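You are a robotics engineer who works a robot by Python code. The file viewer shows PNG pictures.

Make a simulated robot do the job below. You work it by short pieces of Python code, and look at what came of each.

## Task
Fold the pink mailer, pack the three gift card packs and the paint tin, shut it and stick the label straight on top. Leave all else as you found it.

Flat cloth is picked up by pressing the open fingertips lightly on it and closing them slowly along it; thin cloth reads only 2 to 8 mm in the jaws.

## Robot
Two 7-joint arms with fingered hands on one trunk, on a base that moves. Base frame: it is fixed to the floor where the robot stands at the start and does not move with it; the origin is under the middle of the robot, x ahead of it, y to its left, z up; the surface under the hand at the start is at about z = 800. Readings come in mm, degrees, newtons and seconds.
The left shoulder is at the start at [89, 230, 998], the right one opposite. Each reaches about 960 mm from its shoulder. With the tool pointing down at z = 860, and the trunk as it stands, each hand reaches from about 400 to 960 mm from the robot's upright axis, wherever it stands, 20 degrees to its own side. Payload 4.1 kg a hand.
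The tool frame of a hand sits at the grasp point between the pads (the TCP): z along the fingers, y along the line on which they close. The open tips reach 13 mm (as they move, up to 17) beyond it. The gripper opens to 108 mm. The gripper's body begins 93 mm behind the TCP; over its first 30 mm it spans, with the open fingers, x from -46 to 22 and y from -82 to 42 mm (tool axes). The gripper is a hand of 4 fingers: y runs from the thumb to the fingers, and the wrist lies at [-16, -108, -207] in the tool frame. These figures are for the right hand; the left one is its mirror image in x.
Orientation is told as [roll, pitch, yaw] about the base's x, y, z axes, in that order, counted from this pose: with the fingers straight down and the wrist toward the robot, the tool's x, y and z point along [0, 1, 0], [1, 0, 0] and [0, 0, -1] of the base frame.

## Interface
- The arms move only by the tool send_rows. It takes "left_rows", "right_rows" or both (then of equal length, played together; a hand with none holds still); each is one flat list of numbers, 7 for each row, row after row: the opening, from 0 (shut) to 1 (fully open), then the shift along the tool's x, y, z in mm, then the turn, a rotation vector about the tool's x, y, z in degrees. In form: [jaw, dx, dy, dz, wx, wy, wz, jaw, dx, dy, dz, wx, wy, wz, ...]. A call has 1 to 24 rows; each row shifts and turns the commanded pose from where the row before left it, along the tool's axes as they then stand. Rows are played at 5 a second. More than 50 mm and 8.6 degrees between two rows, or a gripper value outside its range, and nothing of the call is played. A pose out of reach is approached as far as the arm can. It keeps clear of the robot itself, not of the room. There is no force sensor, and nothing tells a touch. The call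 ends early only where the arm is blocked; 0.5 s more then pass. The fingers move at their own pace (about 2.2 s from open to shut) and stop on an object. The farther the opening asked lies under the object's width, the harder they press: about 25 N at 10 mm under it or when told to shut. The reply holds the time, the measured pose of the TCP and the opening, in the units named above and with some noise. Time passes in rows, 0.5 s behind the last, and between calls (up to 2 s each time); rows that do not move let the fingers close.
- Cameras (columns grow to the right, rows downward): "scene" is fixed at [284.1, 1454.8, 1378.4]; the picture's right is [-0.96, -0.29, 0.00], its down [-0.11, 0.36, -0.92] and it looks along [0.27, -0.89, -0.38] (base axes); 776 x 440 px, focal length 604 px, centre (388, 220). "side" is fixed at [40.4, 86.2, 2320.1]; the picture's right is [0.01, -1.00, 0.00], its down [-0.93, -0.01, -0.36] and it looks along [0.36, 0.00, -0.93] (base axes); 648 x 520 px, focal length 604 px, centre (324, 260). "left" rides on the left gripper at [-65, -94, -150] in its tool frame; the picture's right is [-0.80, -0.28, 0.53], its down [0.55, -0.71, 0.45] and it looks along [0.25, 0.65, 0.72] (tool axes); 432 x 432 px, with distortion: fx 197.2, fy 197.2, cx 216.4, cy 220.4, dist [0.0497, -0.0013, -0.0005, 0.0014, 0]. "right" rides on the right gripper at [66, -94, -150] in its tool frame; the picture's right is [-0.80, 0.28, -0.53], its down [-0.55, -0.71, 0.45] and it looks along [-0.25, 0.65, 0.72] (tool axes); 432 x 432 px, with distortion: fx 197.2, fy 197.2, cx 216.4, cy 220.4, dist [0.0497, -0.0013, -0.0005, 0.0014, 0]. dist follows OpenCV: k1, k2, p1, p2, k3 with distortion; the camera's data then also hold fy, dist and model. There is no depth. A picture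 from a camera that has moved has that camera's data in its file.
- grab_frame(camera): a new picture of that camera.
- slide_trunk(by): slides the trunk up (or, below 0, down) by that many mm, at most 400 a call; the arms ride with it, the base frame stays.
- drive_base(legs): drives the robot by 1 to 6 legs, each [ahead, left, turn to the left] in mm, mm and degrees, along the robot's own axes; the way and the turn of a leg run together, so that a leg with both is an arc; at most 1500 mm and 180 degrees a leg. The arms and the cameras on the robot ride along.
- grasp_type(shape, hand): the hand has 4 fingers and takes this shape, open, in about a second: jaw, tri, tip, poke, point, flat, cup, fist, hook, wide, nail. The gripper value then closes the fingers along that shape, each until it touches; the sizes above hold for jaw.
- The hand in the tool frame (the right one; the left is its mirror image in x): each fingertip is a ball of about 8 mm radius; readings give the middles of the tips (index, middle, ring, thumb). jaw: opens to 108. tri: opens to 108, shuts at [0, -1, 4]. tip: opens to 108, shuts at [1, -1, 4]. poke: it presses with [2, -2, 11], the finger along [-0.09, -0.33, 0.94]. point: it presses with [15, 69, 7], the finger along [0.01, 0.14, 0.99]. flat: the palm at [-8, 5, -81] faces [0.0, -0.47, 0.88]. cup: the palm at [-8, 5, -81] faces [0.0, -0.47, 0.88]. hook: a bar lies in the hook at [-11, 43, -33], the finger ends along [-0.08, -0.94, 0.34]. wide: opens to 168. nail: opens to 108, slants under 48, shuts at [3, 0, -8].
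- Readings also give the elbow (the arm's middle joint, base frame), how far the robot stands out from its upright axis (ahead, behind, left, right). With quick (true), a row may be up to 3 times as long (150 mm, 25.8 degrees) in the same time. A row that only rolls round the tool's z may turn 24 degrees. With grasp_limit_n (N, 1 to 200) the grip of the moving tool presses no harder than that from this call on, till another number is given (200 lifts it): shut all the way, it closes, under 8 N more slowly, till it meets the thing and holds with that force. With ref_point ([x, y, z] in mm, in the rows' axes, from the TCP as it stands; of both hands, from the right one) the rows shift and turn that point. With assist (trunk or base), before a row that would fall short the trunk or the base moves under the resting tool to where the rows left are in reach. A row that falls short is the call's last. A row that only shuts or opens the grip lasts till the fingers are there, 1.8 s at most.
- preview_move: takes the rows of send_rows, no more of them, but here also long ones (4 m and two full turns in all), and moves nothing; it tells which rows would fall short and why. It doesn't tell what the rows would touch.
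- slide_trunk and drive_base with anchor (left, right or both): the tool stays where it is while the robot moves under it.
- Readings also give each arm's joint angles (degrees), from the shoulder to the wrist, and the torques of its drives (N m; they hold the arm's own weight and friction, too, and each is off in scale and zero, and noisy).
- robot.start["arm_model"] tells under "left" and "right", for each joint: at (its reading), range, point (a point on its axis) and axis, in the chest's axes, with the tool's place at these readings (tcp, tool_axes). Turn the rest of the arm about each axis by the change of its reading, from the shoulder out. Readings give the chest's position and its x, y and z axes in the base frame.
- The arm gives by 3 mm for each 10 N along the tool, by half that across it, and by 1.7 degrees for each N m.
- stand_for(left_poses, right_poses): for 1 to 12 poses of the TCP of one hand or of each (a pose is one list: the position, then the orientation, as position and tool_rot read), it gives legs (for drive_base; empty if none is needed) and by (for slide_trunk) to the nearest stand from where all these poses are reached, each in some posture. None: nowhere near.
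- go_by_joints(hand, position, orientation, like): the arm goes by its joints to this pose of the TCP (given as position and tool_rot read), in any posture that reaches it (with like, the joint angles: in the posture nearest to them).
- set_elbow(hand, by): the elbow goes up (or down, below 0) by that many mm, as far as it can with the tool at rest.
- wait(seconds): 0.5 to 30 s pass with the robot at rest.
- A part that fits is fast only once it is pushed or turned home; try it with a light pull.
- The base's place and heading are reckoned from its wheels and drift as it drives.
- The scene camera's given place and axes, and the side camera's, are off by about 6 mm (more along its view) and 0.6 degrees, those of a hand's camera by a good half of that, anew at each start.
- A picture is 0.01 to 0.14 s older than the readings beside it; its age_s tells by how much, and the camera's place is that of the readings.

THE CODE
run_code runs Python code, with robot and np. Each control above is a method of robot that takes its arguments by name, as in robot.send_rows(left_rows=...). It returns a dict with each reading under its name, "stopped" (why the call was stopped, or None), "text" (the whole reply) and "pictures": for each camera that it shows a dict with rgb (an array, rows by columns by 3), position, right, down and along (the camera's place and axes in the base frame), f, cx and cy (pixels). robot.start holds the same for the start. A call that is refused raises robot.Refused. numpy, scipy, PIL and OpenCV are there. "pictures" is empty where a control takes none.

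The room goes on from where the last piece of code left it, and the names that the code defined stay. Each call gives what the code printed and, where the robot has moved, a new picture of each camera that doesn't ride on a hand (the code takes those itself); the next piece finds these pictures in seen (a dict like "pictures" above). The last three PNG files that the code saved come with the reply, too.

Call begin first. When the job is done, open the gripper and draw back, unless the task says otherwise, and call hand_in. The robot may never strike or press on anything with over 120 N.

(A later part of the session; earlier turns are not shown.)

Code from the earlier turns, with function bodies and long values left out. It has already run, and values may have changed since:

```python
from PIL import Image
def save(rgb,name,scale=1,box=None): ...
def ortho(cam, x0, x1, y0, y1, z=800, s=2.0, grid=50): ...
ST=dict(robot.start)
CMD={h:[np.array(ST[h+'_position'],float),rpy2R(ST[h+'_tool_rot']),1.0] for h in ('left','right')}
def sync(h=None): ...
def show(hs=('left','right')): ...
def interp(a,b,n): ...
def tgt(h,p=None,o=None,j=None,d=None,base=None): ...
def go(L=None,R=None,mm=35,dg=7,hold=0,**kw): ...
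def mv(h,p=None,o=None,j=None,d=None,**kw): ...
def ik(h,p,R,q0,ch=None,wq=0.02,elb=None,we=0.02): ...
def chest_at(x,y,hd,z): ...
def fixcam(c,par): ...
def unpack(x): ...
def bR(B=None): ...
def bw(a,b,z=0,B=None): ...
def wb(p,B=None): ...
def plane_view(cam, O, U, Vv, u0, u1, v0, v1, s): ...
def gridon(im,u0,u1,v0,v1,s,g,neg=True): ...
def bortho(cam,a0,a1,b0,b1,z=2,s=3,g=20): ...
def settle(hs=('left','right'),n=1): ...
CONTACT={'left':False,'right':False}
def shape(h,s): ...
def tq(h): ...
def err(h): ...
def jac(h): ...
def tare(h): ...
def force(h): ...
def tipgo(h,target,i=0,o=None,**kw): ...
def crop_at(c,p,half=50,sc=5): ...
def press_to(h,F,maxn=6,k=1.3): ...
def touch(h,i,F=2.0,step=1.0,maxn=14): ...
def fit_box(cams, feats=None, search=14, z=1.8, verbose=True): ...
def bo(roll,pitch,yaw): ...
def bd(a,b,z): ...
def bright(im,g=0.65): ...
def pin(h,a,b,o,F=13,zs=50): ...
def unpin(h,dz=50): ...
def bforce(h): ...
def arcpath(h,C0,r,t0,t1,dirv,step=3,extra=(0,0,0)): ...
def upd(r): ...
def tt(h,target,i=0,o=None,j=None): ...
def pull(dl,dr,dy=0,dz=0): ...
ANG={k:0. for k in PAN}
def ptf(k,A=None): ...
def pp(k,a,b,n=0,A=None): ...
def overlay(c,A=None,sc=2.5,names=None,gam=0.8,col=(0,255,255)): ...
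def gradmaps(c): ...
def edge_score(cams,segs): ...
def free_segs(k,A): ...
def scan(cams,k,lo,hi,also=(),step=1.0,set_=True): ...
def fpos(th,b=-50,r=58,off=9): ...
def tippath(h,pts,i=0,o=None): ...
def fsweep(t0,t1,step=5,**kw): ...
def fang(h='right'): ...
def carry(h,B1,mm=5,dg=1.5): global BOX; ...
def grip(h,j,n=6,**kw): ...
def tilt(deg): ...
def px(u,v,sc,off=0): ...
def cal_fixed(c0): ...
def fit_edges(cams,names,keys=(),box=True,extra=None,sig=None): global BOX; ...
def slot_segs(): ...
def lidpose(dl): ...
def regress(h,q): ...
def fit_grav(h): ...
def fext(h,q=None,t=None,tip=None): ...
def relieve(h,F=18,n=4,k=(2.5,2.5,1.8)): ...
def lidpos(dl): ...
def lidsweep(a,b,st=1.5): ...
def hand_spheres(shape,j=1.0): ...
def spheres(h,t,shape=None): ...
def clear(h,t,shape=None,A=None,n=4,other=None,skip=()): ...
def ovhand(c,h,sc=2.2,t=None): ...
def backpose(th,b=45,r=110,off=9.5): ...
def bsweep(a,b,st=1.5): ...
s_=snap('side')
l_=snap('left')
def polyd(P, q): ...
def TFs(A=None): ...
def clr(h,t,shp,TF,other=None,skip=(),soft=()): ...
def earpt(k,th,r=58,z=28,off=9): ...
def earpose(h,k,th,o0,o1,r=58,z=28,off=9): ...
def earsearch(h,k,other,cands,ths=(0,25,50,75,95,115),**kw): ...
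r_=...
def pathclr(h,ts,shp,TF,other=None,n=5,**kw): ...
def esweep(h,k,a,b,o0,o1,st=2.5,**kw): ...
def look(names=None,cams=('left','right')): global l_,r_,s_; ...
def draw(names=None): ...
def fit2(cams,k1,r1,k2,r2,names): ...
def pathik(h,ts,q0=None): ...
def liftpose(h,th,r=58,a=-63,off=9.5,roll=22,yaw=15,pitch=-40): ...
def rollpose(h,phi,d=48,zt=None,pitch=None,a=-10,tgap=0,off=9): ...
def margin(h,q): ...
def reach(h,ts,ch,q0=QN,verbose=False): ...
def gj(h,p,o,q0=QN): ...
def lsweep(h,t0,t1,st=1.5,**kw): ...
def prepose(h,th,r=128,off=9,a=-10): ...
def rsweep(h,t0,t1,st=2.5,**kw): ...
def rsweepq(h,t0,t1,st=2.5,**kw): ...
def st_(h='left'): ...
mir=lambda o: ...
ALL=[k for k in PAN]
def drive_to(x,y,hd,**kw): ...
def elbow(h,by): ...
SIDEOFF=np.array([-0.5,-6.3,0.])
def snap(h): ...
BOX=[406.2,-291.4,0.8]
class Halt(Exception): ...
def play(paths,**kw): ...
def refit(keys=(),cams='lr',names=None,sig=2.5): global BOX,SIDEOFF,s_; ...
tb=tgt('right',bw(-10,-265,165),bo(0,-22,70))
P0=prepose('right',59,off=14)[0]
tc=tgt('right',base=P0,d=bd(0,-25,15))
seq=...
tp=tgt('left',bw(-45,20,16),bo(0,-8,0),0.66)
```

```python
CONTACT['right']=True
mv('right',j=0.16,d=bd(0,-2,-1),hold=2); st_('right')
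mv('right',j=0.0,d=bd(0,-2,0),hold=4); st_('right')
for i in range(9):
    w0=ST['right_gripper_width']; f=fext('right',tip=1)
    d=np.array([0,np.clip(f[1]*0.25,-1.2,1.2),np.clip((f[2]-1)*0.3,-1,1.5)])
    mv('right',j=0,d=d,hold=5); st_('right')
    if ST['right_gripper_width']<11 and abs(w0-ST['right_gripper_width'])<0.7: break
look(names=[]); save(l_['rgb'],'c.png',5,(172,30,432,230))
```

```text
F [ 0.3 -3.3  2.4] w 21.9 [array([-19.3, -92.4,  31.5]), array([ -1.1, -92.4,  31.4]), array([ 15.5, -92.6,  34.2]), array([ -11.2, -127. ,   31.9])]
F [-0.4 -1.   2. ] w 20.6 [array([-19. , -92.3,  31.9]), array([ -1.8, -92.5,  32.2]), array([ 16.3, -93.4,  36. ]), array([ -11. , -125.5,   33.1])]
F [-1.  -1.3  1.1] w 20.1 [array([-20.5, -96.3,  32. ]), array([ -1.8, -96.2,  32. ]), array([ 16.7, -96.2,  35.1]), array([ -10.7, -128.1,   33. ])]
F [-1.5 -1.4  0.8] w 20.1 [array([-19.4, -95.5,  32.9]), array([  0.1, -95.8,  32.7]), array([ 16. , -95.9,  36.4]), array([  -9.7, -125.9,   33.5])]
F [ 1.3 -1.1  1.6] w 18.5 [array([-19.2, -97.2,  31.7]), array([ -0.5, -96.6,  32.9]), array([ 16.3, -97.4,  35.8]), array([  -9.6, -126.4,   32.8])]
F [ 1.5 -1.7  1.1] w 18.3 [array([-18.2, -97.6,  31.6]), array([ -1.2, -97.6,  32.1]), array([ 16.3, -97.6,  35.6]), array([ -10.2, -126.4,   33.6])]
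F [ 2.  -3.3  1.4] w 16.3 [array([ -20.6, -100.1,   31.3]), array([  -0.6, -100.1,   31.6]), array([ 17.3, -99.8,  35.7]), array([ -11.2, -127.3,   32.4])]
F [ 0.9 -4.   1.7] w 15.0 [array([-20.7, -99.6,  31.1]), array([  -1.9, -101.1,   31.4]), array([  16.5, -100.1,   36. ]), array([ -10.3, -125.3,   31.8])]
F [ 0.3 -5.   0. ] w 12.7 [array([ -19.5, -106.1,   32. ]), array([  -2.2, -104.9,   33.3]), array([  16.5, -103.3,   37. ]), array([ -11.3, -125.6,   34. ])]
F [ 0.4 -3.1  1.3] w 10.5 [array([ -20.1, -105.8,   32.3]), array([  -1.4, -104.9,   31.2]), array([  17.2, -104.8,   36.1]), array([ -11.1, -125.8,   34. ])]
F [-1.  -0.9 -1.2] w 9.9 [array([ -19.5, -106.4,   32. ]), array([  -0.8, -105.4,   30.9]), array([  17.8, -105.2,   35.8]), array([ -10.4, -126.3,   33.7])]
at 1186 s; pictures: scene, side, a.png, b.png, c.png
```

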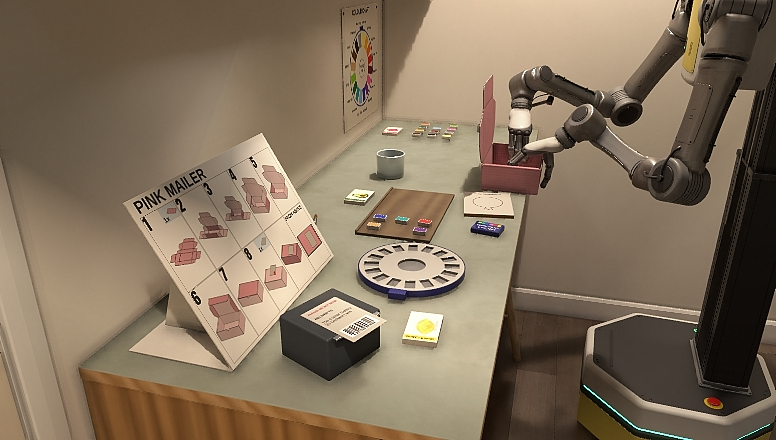

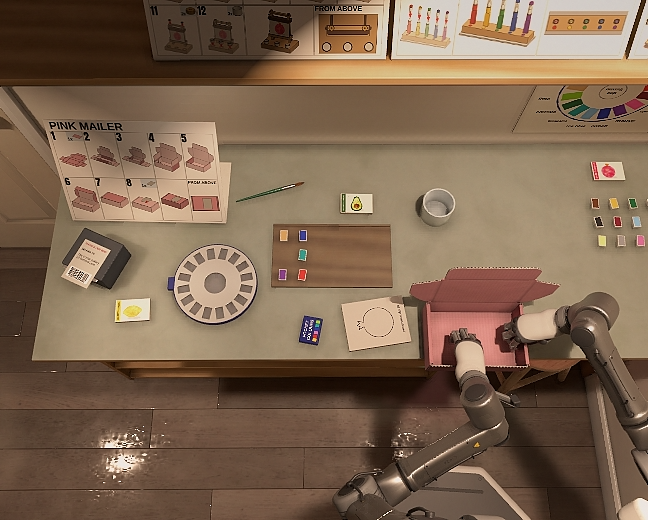

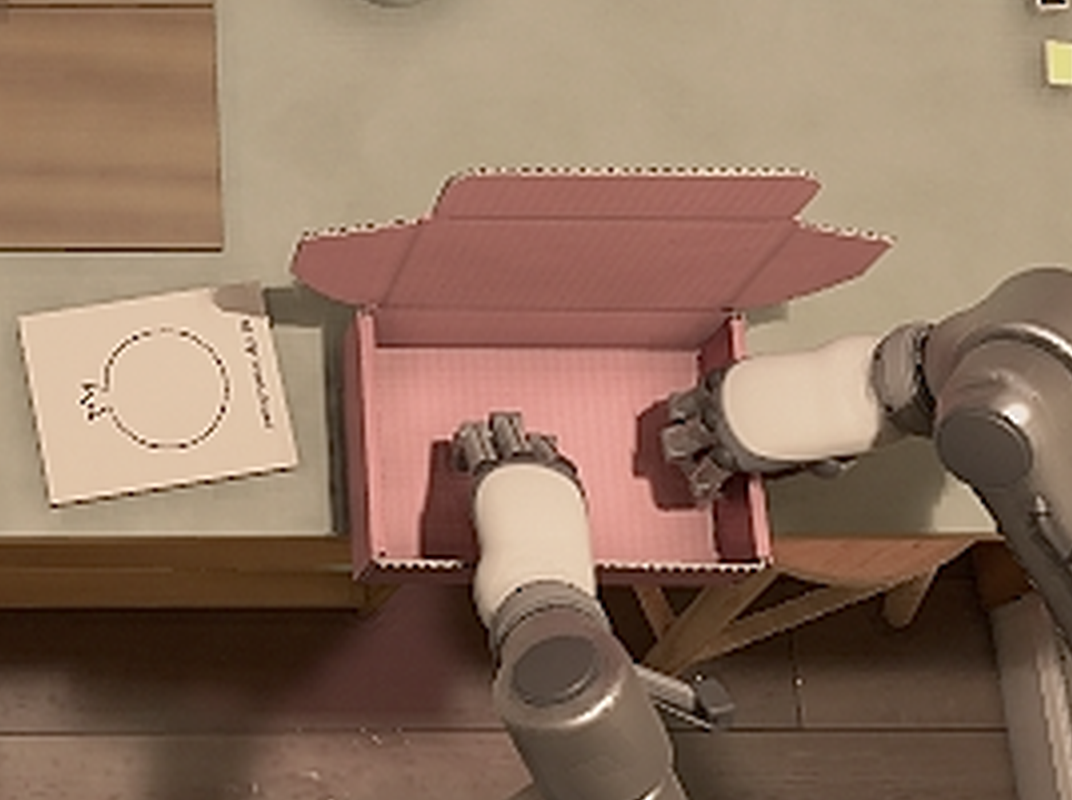

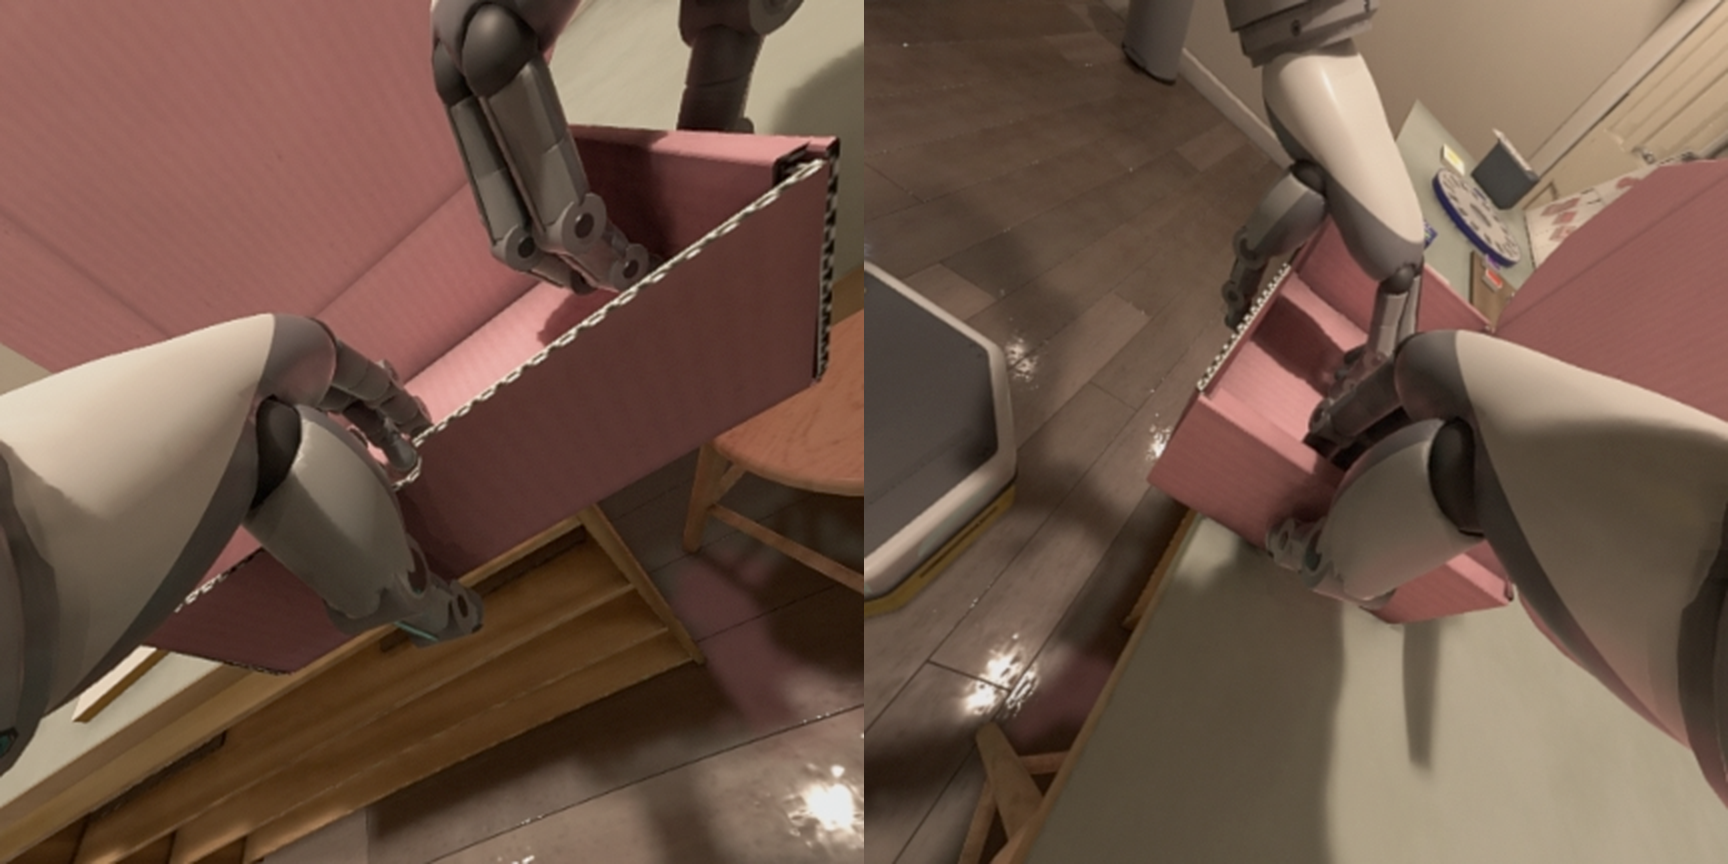

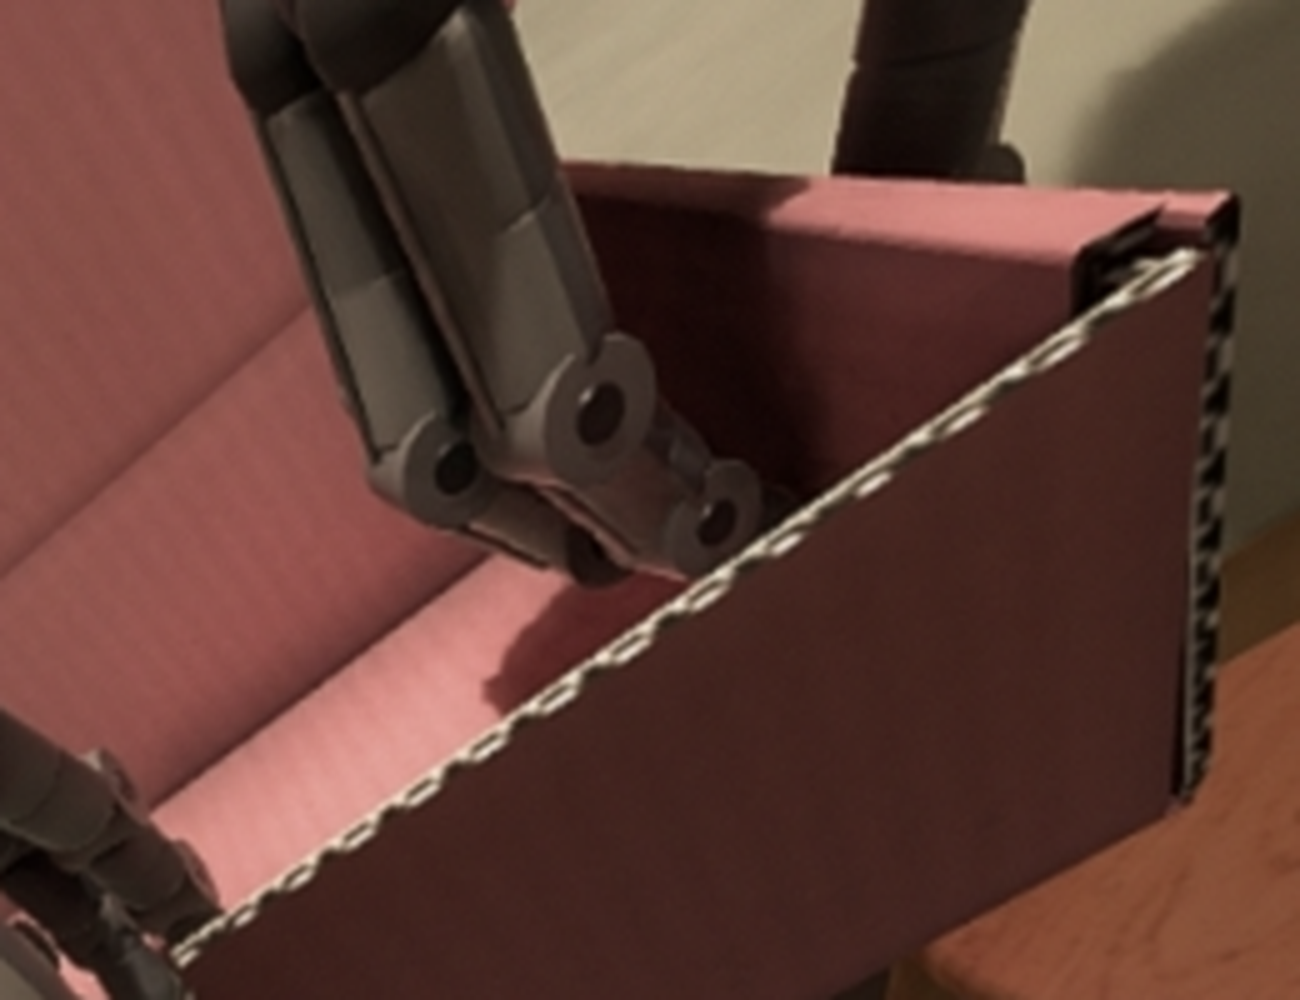

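```python
mv('right',j=0,hold=4); st_('right')
mv('right',d=bd(0,0,-2.5)); st_('right'); mv('right',d=bd(0,0,-2.5)); st_('right')
upd(robot.wait(seconds=12)); mv('right',d=bd(0,0,4)); st_('right')
mv('right',j=0.2,d=bd(0,2,0),hold=3); mv('right',j=0.4,d=bd(0,5,0),hold=3); st_('right')
CONTACT['right']=False
mv('right',d=bd(0,0,75),mm=12)
ANG['sR']=90;ANG['iR']=90;ANG['eFR']=90;ANG['eBR']=90
look(names=[]); save(l_['rgb'],'c.png',5,(172,30,432,230)); show()
```

```text
F [-0.8 -0.9 -1.1] w 9.8 [array([ -19.5, -106.4,   32. ]), array([  -0.8, -105.4,   30.9]), array([  17.8, -105.2,   35.8]), array([ -10.4, -126.3,   33.7])]
F [ 0.9 -1.6  3.8] w 9.9 [array([ -19.7, -106.2,   31.6]), array([  -1. , -105.3,   30.5]), array([  17.6, -105.1,   35.5]), array([ -10.6, -126.2,   33.3])]
F [-0.  -2.4  9.7] w 10.8 [array([ -18.9, -105.9,   30.1]), array([  -0.2, -104.4,   30.7]), array([  17.8, -105.8,   34.9]), array([  -9.9, -125.8,   32. ])]
F [-1.2 -2.4  2.4] w 10.4 [array([ -18.9, -106. ,   30.7]), array([   0.4, -104.5,   30.9]), array([  18. , -105.2,   35.1]), array([ -10. , -125.9,   32.5])]
F [ 0.5  0.1 -0.5] w 40.1 [array([-19. , -81.1,  32. ]), array([ -0.3, -81.6,  32.4]), array([ 18.3, -80.6,  36.6]), array([  -7.7, -139.2,   32.7])]
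left [362.6, -270.7, 808.0] [0.1, -9.2, 0.8] w 72.3 err [ 2.2 -1.1  3. ] elb [12.5, -4.4, 924.9] q [6.4, 15.8, -53.4, 109.6, -26.1, -77.2, 62.4]
right [395.7, -397.0, 907.4] [0.0, -0.2, 90.9] w 40.2 err [-1.3  0.9 -4.2] elb [127.5, -642.3, 977.1] q [26.4, 15.6, -22.6, 109.9, 58.9, -98.1, -41.3]
t 1206.6 stopped None base [-132.6, -317.5, -2.5] chest [-133.3, -314.8, 1297.8] out [607.0, 289.0, 391.0, 387.0]
at 1207 s; pictures: scene, side, a.png, b.png, c.png
```

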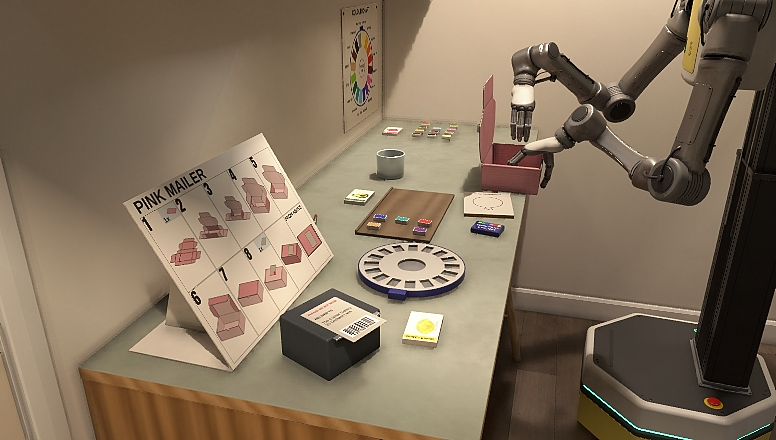

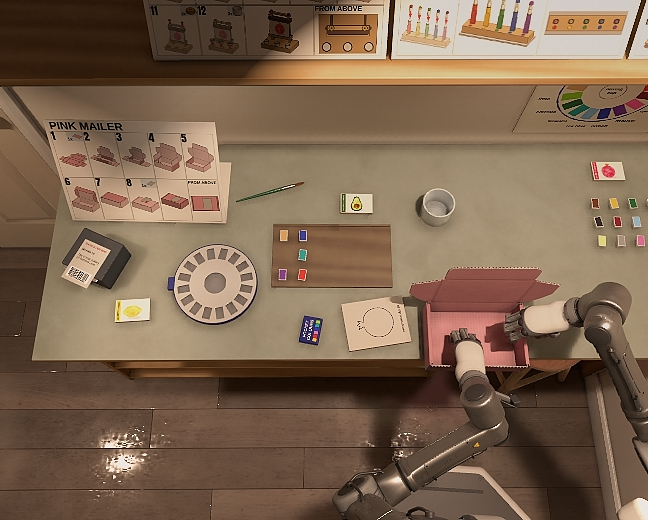

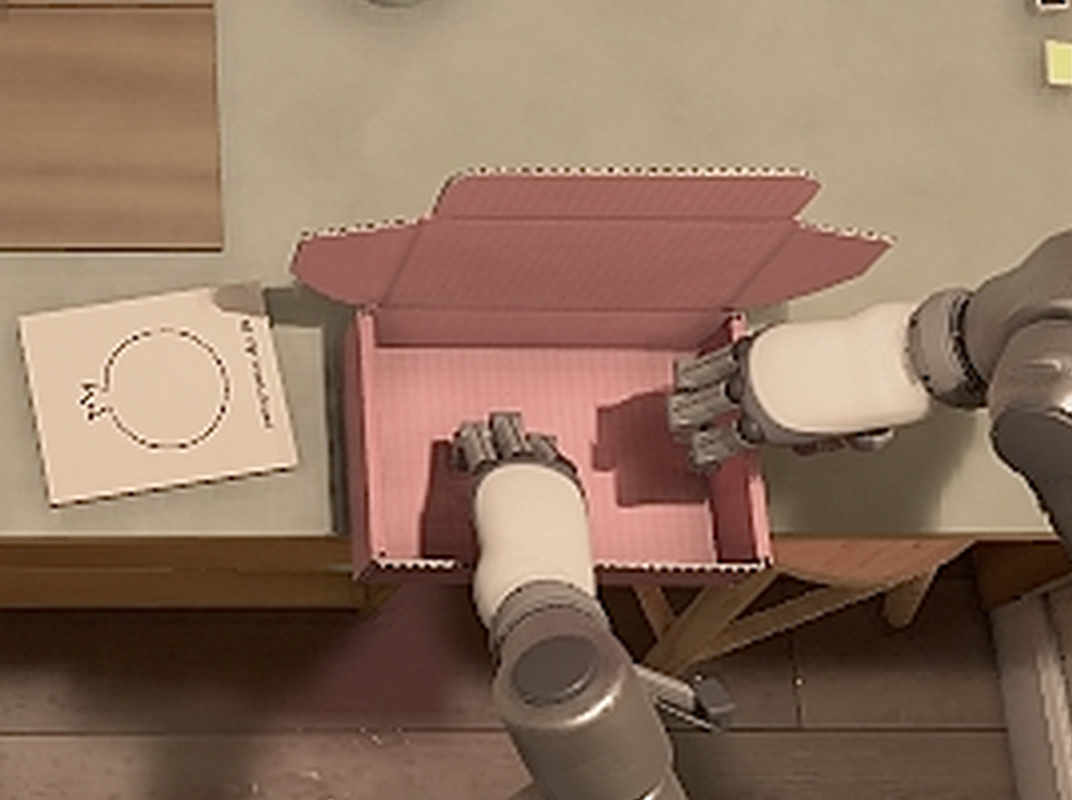

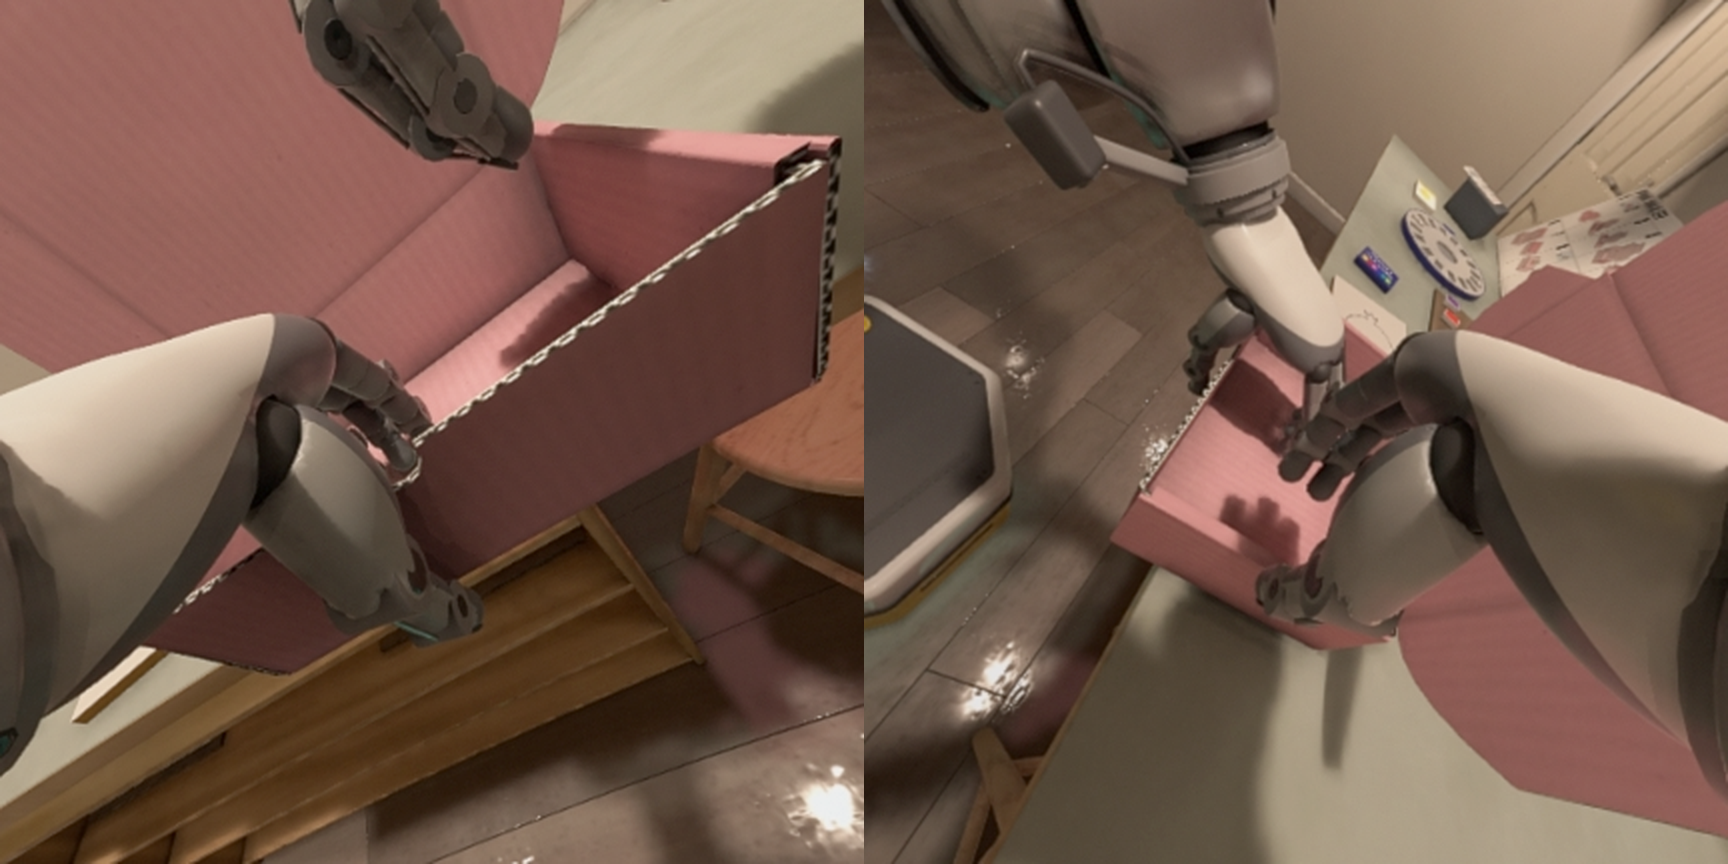

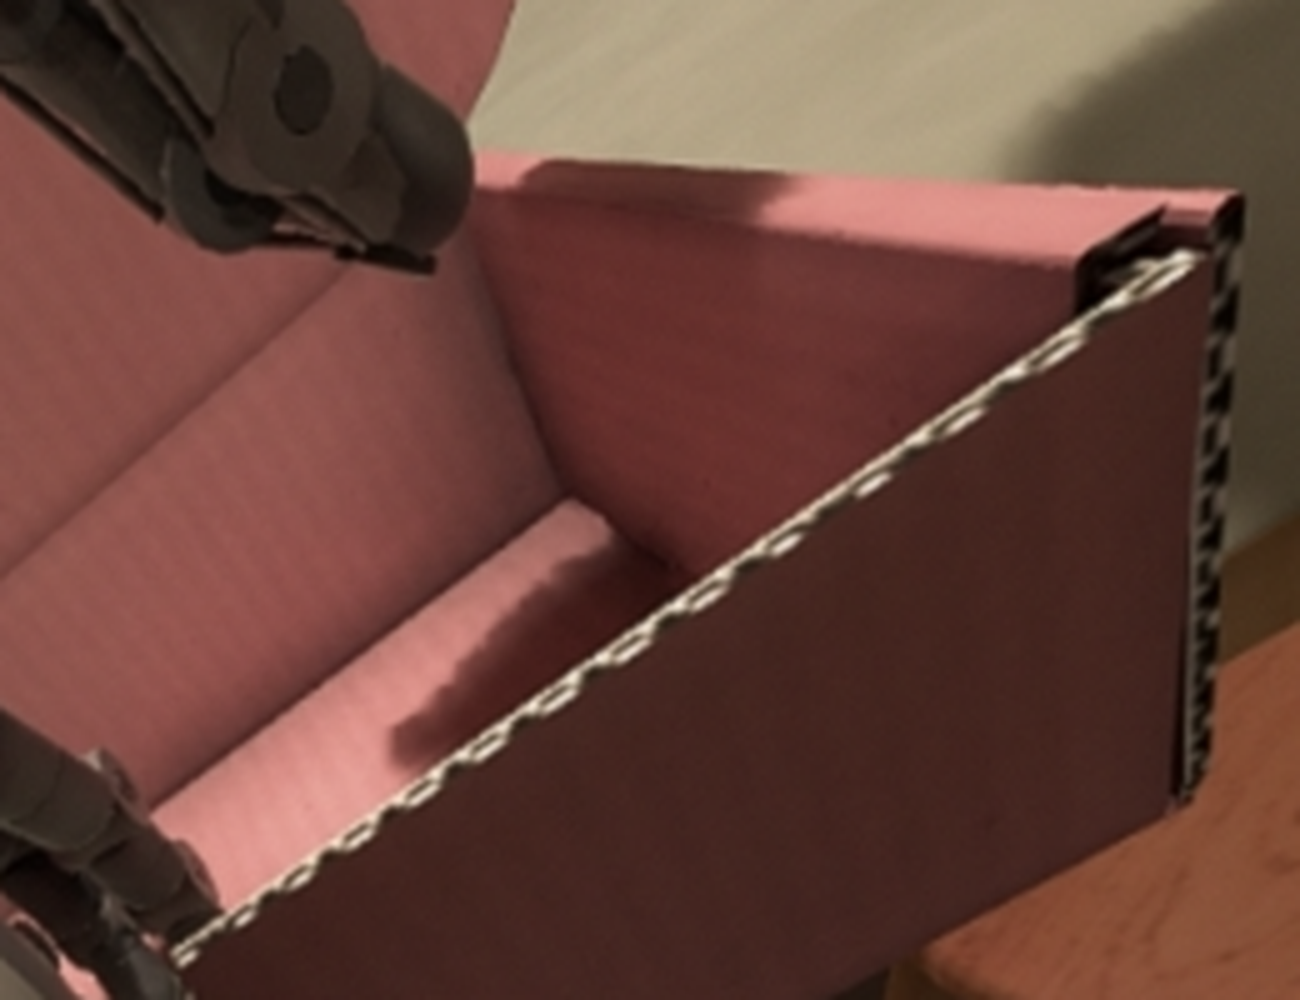

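```python
mv('left',d=[0,0,10],mm=3); mv('left',d=bd(-3,0,14),mm=4); CONTACT['left']=False
mv('left',d=bd(0,0,85),mm=20); mv('left',d=bd(10,130,20))
refit()
tp=tgt('right',bw(-10,-113.5,42),bo(0,0,90),0.4)
go(R=tgt('right',base=tp,d=[0,0,60])); go(R=tp,mm=12); go(R=tp)
grip('right',0,grasp_limit_n=20); st_('right')
mv('right',d=[0,0,1.5])
carry('right',[485.,-298.,0.],mm=5); st_('right')
mv('right',j=0.35,hold=3); mv('right',d=bd(0,3,75),mm=15)
refit(keys=('B','F','lid')); show()
```

```text
edgefit [ 406.  -289.8    0.9] {} 5.38
edgefit [ 408.7 -292.3    0.7] {} 4.33
side offset change [ 2.6 -2.5  0. ]
F [ 0.1 -0.4 -0.7] w 4.2 [array([ -18.6, -104.2,   38.9]), array([  -1. , -105. ,   39.3]), array([  16.6, -107.2,   43. ]), array([ -11.8, -124.1,   40. ])]
F [ 0.3  0.4 -1. ] w 2.9 [array([ -17.1, -104.3,   38.2]), array([   3.1, -105. ,   37.8]), array([  19.5, -105.5,   42.7]), array([  -8.1, -124.5,   39.4])]
edgefit [ 491.5 -303.9   -2.9] {} 6.72
edgefit [ 487.6 -299.    -3.1] {} 4.46
side offset change [-4.   4.8  0. ]
edgefit [ 487.6 -299.    -3.1] {'B': 87.3, 'F': 90.9, 'lid': 0.2} 5.32
left [364.9, -139.3, 930.3] [0.5, -7.9, 0.7] w 71.9 err [-0.8  0.2 -3.7] elb [16.7, 80.5, 956.6] q [5.8, 27.9, -37.2, 134.9, -8.1, -90.7, 48.5]
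right [476.7, -409.5, 918.2] [0.1, 0.1, 89.7] w 37.3 err [ 1.7 -1.  -0.3] elb [185.7, -633.3, 1018.2] q [36.1, 15.8, -20.6, 94.3, 61.6, -95.4, -46.7]
t 1226.4 stopped None base [-132.6, -317.5, -2.5] chest [-130.0, -313.8, 1299.1] out [687.0, 289.0, 481.0, 379.0]
at 1226 s; pictures: scene, side, a.png, b.png
```

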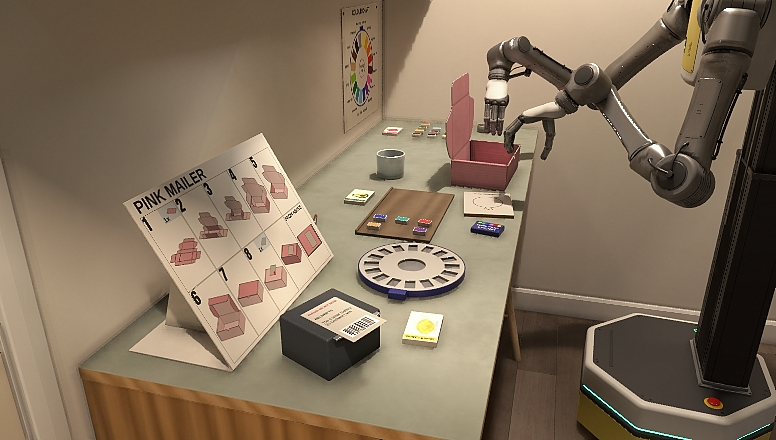

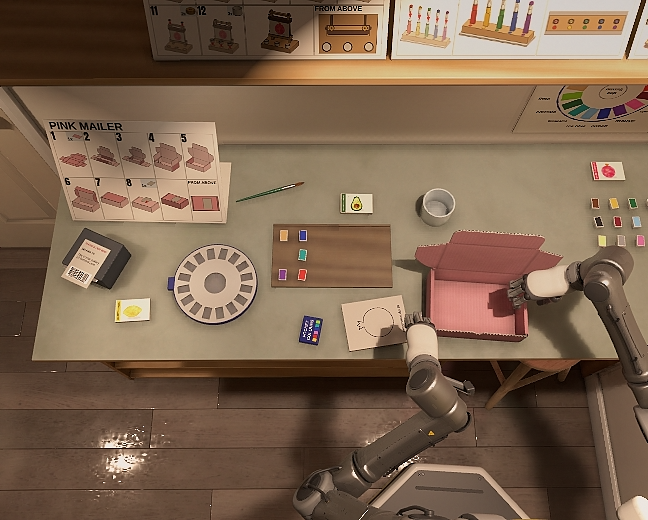

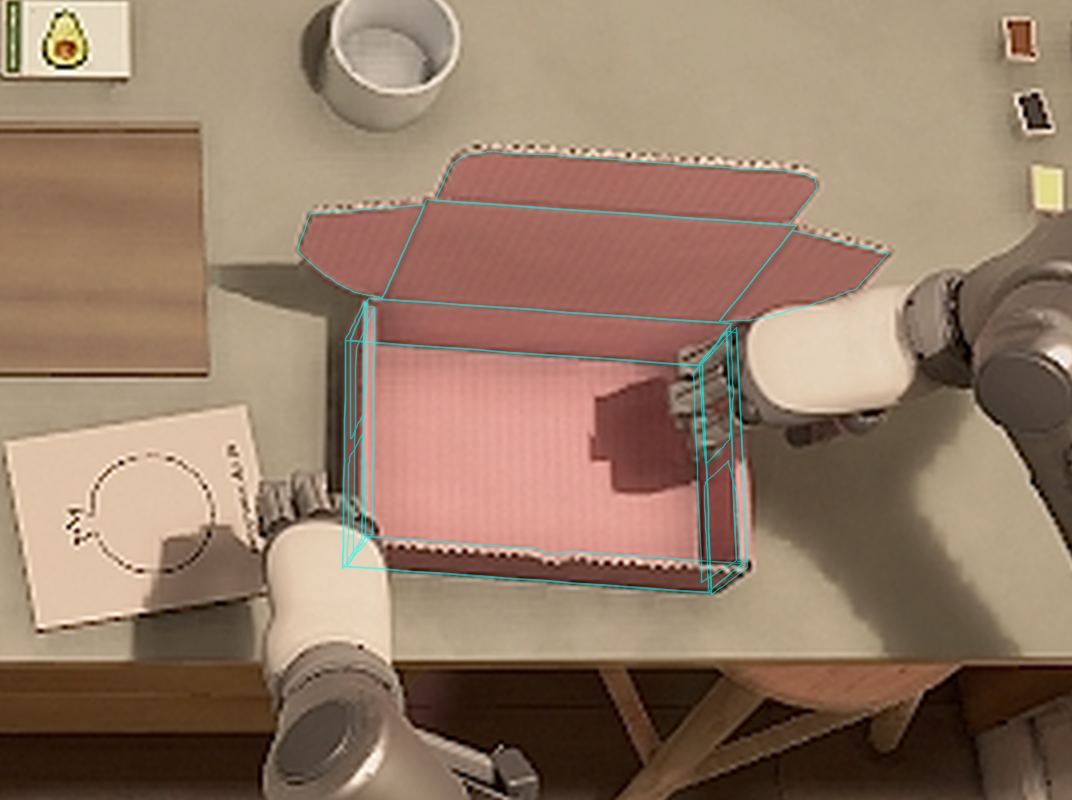

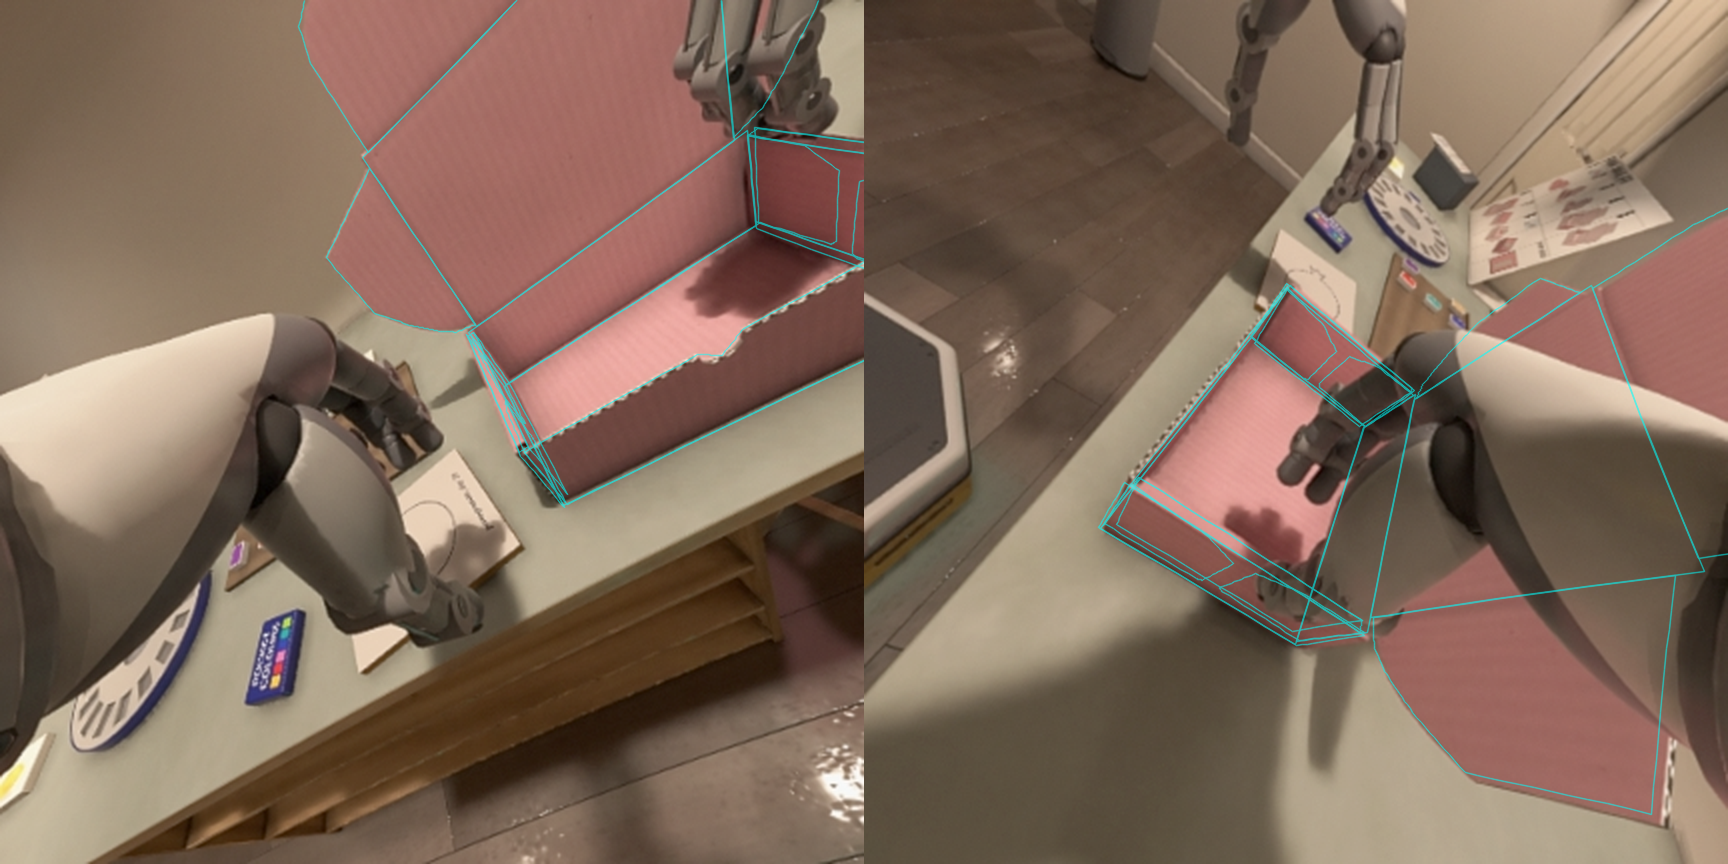

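```python
pom=tgt('right',[905,-715,811],[0,-4,0]); pomup=tgt('right',[905,-715,930],[0,-4,0])
put=tgt('right',bw(5,-45,14),bo(0,0,0)); putup=tgt('right',bw(5,-45,120),bo(0,0,0))
avo=tgt('left',[795,0,811],[0,0,0]); putL=tgt('left',bw(5,45,14),bo(0,0,0)); putLup=tgt('left',bw(5,45,120),bo(0,0,0))
for x,y,hd,z in [(40,-300,0,1300),(40,-300,0,1200),(40,-300,5,1150),(0,-300,5,1150),(-40,-300,0,1300),(-100,-300,0,1300)]:
    ch=chest_at(x,y,hd,z)
    print(x,y,hd,z,'pom',reach('right',[pomup,pom],ch,verbose=True),'put',reach('right',[putup,put],ch,verbose=True)[0],'avo',reach('left',[avo],ch),'putL',reach('left',[putLup,putL],ch))
im=ortho(s_,330,1030,-800,830,812,1.2,100)
Image.fromarray(im if isinstance(im,np.ndarray) else np.array(im)).save('a.png')
```

```text
40 -300 0 1300 pom (-17, [([54, 33, -28, 42, 43, -48, 8], [445, -678, 1149]), ([61, 29, -78, 21, 90, -22, 5], [464, -634, 1154])]) put 11 avo 49 putL 13
40 -300 0 1200 pom (36, [([56, 37, -24, 54, 42, -61, 11], [446, -701, 1075]), ([54, 31, -27, 38, 43, -46, 6], [449, -667, 1046])]) put 3 avo 45 putL -9
40 -300 5 1150 pom (46, [([52, 45, -19, 63, 43, -69, 14], [455, -718, 1033]), ([47, 40, -21, 55, 40, -56, 12], [443, -700, 987])]) put -35 avo 40 putL -9
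0 -300 5 1150 pom (29, [([62, 42, -23, 45, 46, -62, 7], [449, -679, 1072]), ([60, 36, -26, 31, 48, -47, 1], [452, -647, 1040])]) put -28 avo 45 putL 3
-40 -300 0 1300 pom (-82, [([70, 31, -80, 21, 90, -28, 7], [409, -628, 1218]), ([64, 28, -93, 21, 90, -16, 18], [391, -622, 1162])]) put 15 avo 38 putL 17
-100 -300 0 1300 pom (-131, [([72, 30, -87, 21, 90, -23, 14], [352, -620, 1219]), ([66, 27, -105, 21, 90, -11, 30], [335, -615, 1167])]) put 19 avo -29 putL 22
at 1226 s; pictures: a.png
```

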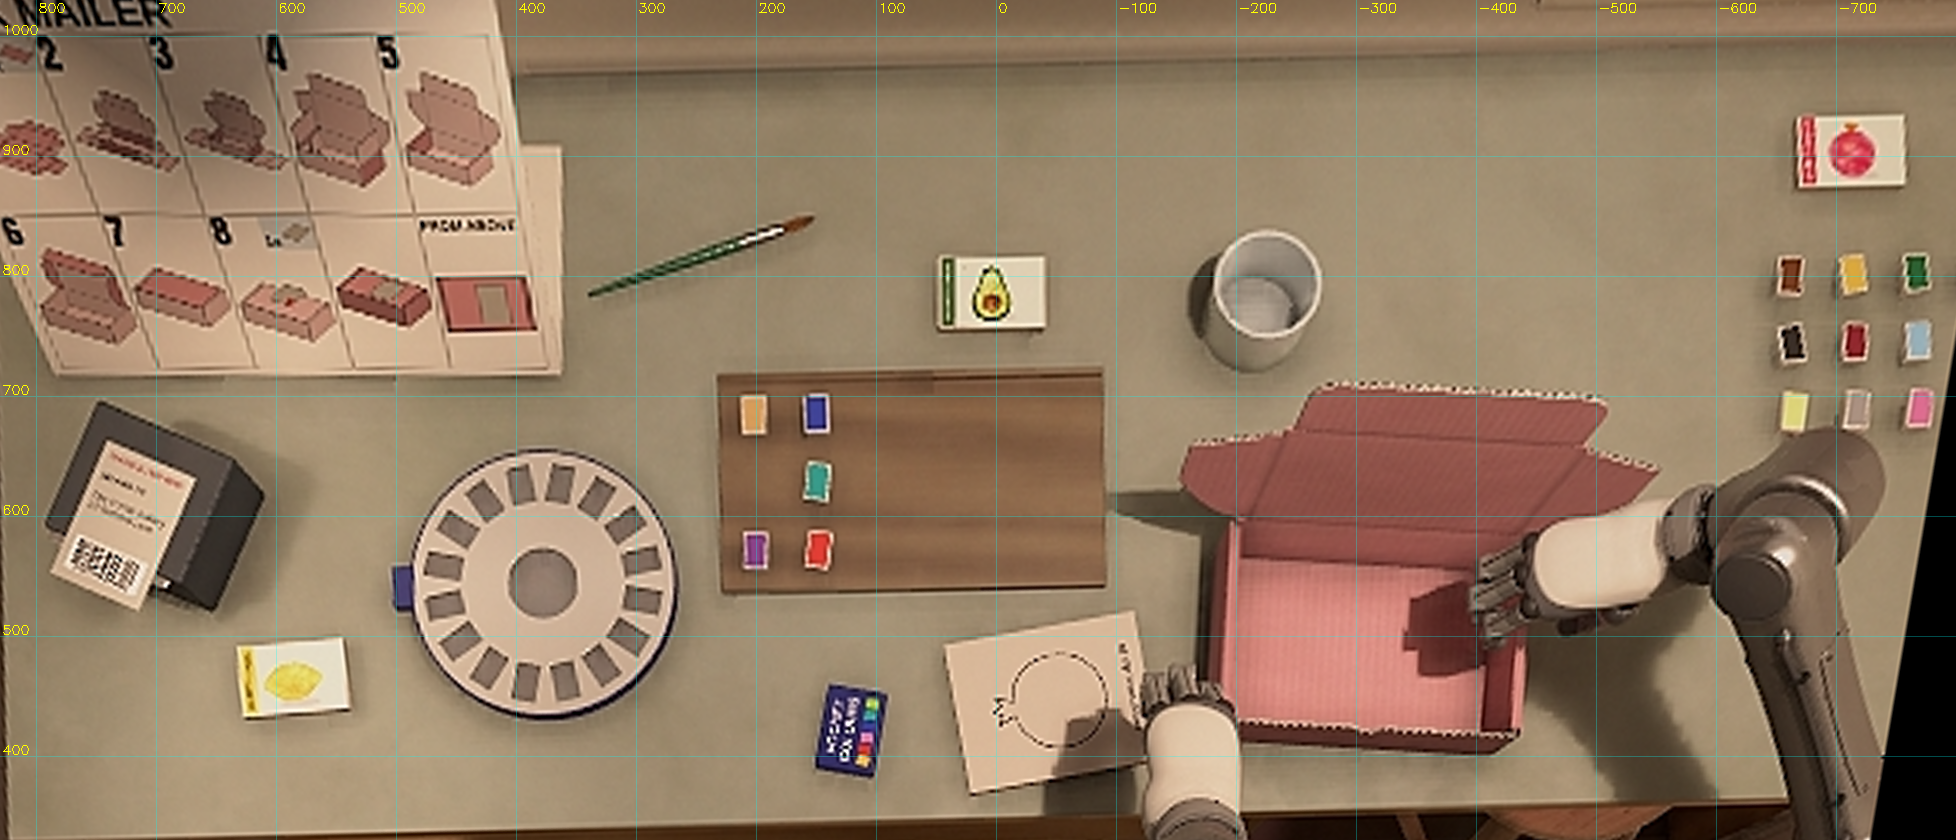

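```python
def safe(h,ts,n=3,ymin=-790,show_=False):
    seq=[]; a=CMD[h]
    for t in ts: seq+=interp(a,t,n); a=t
    q=np.array(ST[h+'_joint angles'],float); worst=(99,None); ey=0; q6=[]
    for t in seq:
        q,e,pts=ik(h,t[0],t[1],q); m=margin(h,q) if e<1 else -e
        if m<worst[0]: worst=(round(float(m)),np.round(q).astype(int).tolist())
        ey=min(ey,pts[3][1]); q6.append(int(q[5]))
    print(h,'margin',worst,'elbow y',round(ey),'q6',q6)
    return worst[0]>=5 and (h=='left' or ey>ymin)
tR1=tgt('right',[500,-520,960],[0,0,60],0.78); tR2=tgt('right',[620,-630,990],[0,-10,5],0.78)
tL1=tgt('left',[450,-30,960],[0,-8,0],0.78); tL2=tgt('left',[600,30,1000],[0,-10,0],0.78)
a=safe('right',[tR1,tR2]); b=safe('left',[tL1,tL2])
print(pathclr('right',[CMD['right'],tR1,tR2],'jaw',TFs()),pathclr('left',[CMD['left'],tL1,tL2],'jaw',TFs()))
if a and b:
    go(L=tL1); go(L=tL2); go(R=tR1,mm=20,dg=5); go(R=tR2,mm=20,dg=5); show()
```

```text
right margin (20, [34, 18, -17, 97, 59, -95, -41]) elbow y -675 q6 [-94, -94, -94, -87, -81, -75]
left margin (11, [7, 32, -31, 133, 0, -88, 47]) elbow y 0 q6 [-88, -84, -81, -78, -74, -71]
[(2, 'dR', 'rPIP'), (11, 'dR', 'iPIP')] [(76, 'oL', 'iT'), (107, 'dL', 'iPIP')]
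left [602.4, 31.1, 1005.0] [0.0, -9.8, -0.2] w 85.4 err [2.4 1.1 5. ] elb [157.2, 142.7, 1061.1] q [27.9, 41.7, -16.7, 101.8, 26.4, -72.1, 32.1]
right [620.5, -630.0, 991.7] [-0.1, -9.6, 5.2] w 85.2 err [0.5 0.  1.7] elb [179.5, -642.3, 1014.5] q [34.7, 15.8, -2.0, 91.4, 15.5, -77.0, 5.7]
t 1237.8 stopped None base [-132.6, -317.5, -2.5] chest [-128.7, -313.4, 1298.5] out [840.0, 289.0, 555.0, 382.0]
at 1238 s; pictures: scene, side
```

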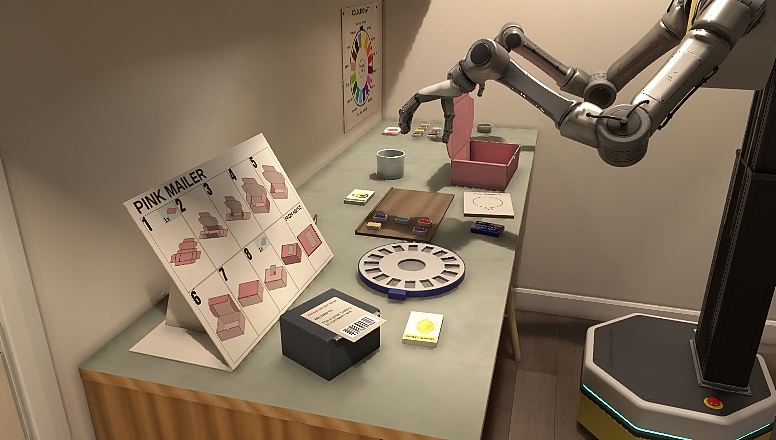

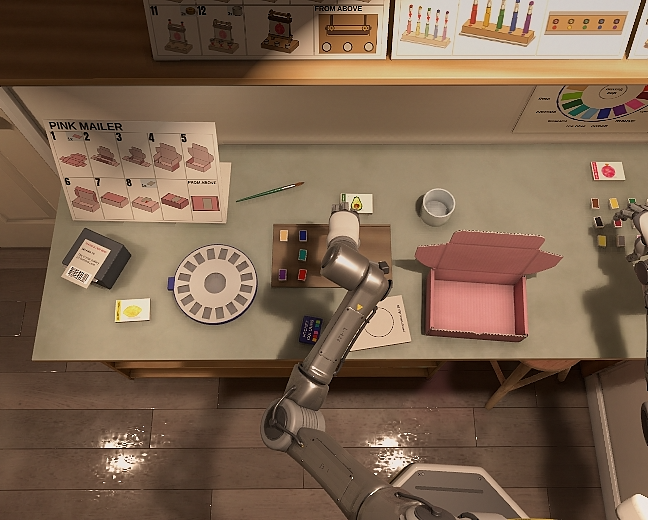

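```python
def resync():
    for h in ('left','right'):
        j=CMD[h][2]; sync(h); CMD[h][2]=j
def trunk(by,**kw):
    r=upd(robot.slide_trunk(by=by,**kw)); resync(); 
    if r['stopped']: raise Halt(r['stopped'])
drive_to(38,-312,-2.5)
trunk(-90); show()
l_=snap('left'); r_=snap('right'); s_=snap('side')
def osave(c,x,y,z,name,w=80,s=5):
    im=ortho(c,x-w,x+w,y-w,y+w,z,s,20); return np.array(im)
Image.fromarray(np.hstack([osave(l_,787,4,812,''),osave(r_,905,-712,812,'')])).save('a.png')
Image.fromarray(np.hstack([bright(l_['rgb'],0.8),bright(r_['rgb'],0.8)])).resize((1728,864),Image.LANCZOS).save('b.png')
```

```text
drive None [40.2, -305.3, -2.6]
left [776.4, 40.4, 915.6] [0.0, -9.9, 0.1] w 85.4 err [0. 0. 0.] elb [331.5, 150.1, 971.5] q [27.7, 41.9, -16.6, 102.2, 26.3, -72.0, 32.3]
right [793.6, -624.1, 902.7] [-0.3, -9.8, 5.3] w 85.2 err [0. 0. 0.] elb [351.9, -640.7, 926.7] q [34.7, 15.8, -2.0, 91.7, 15.4, -77.1, 5.7]
t 1241.3 stopped None base [40.1, -305.4, -2.6] chest [44.1, -307.6, 1208.9] out [838.0, 289.0, 556.0, 382.0]
at 1241 s; pictures: scene, side, a.png, b.png
```

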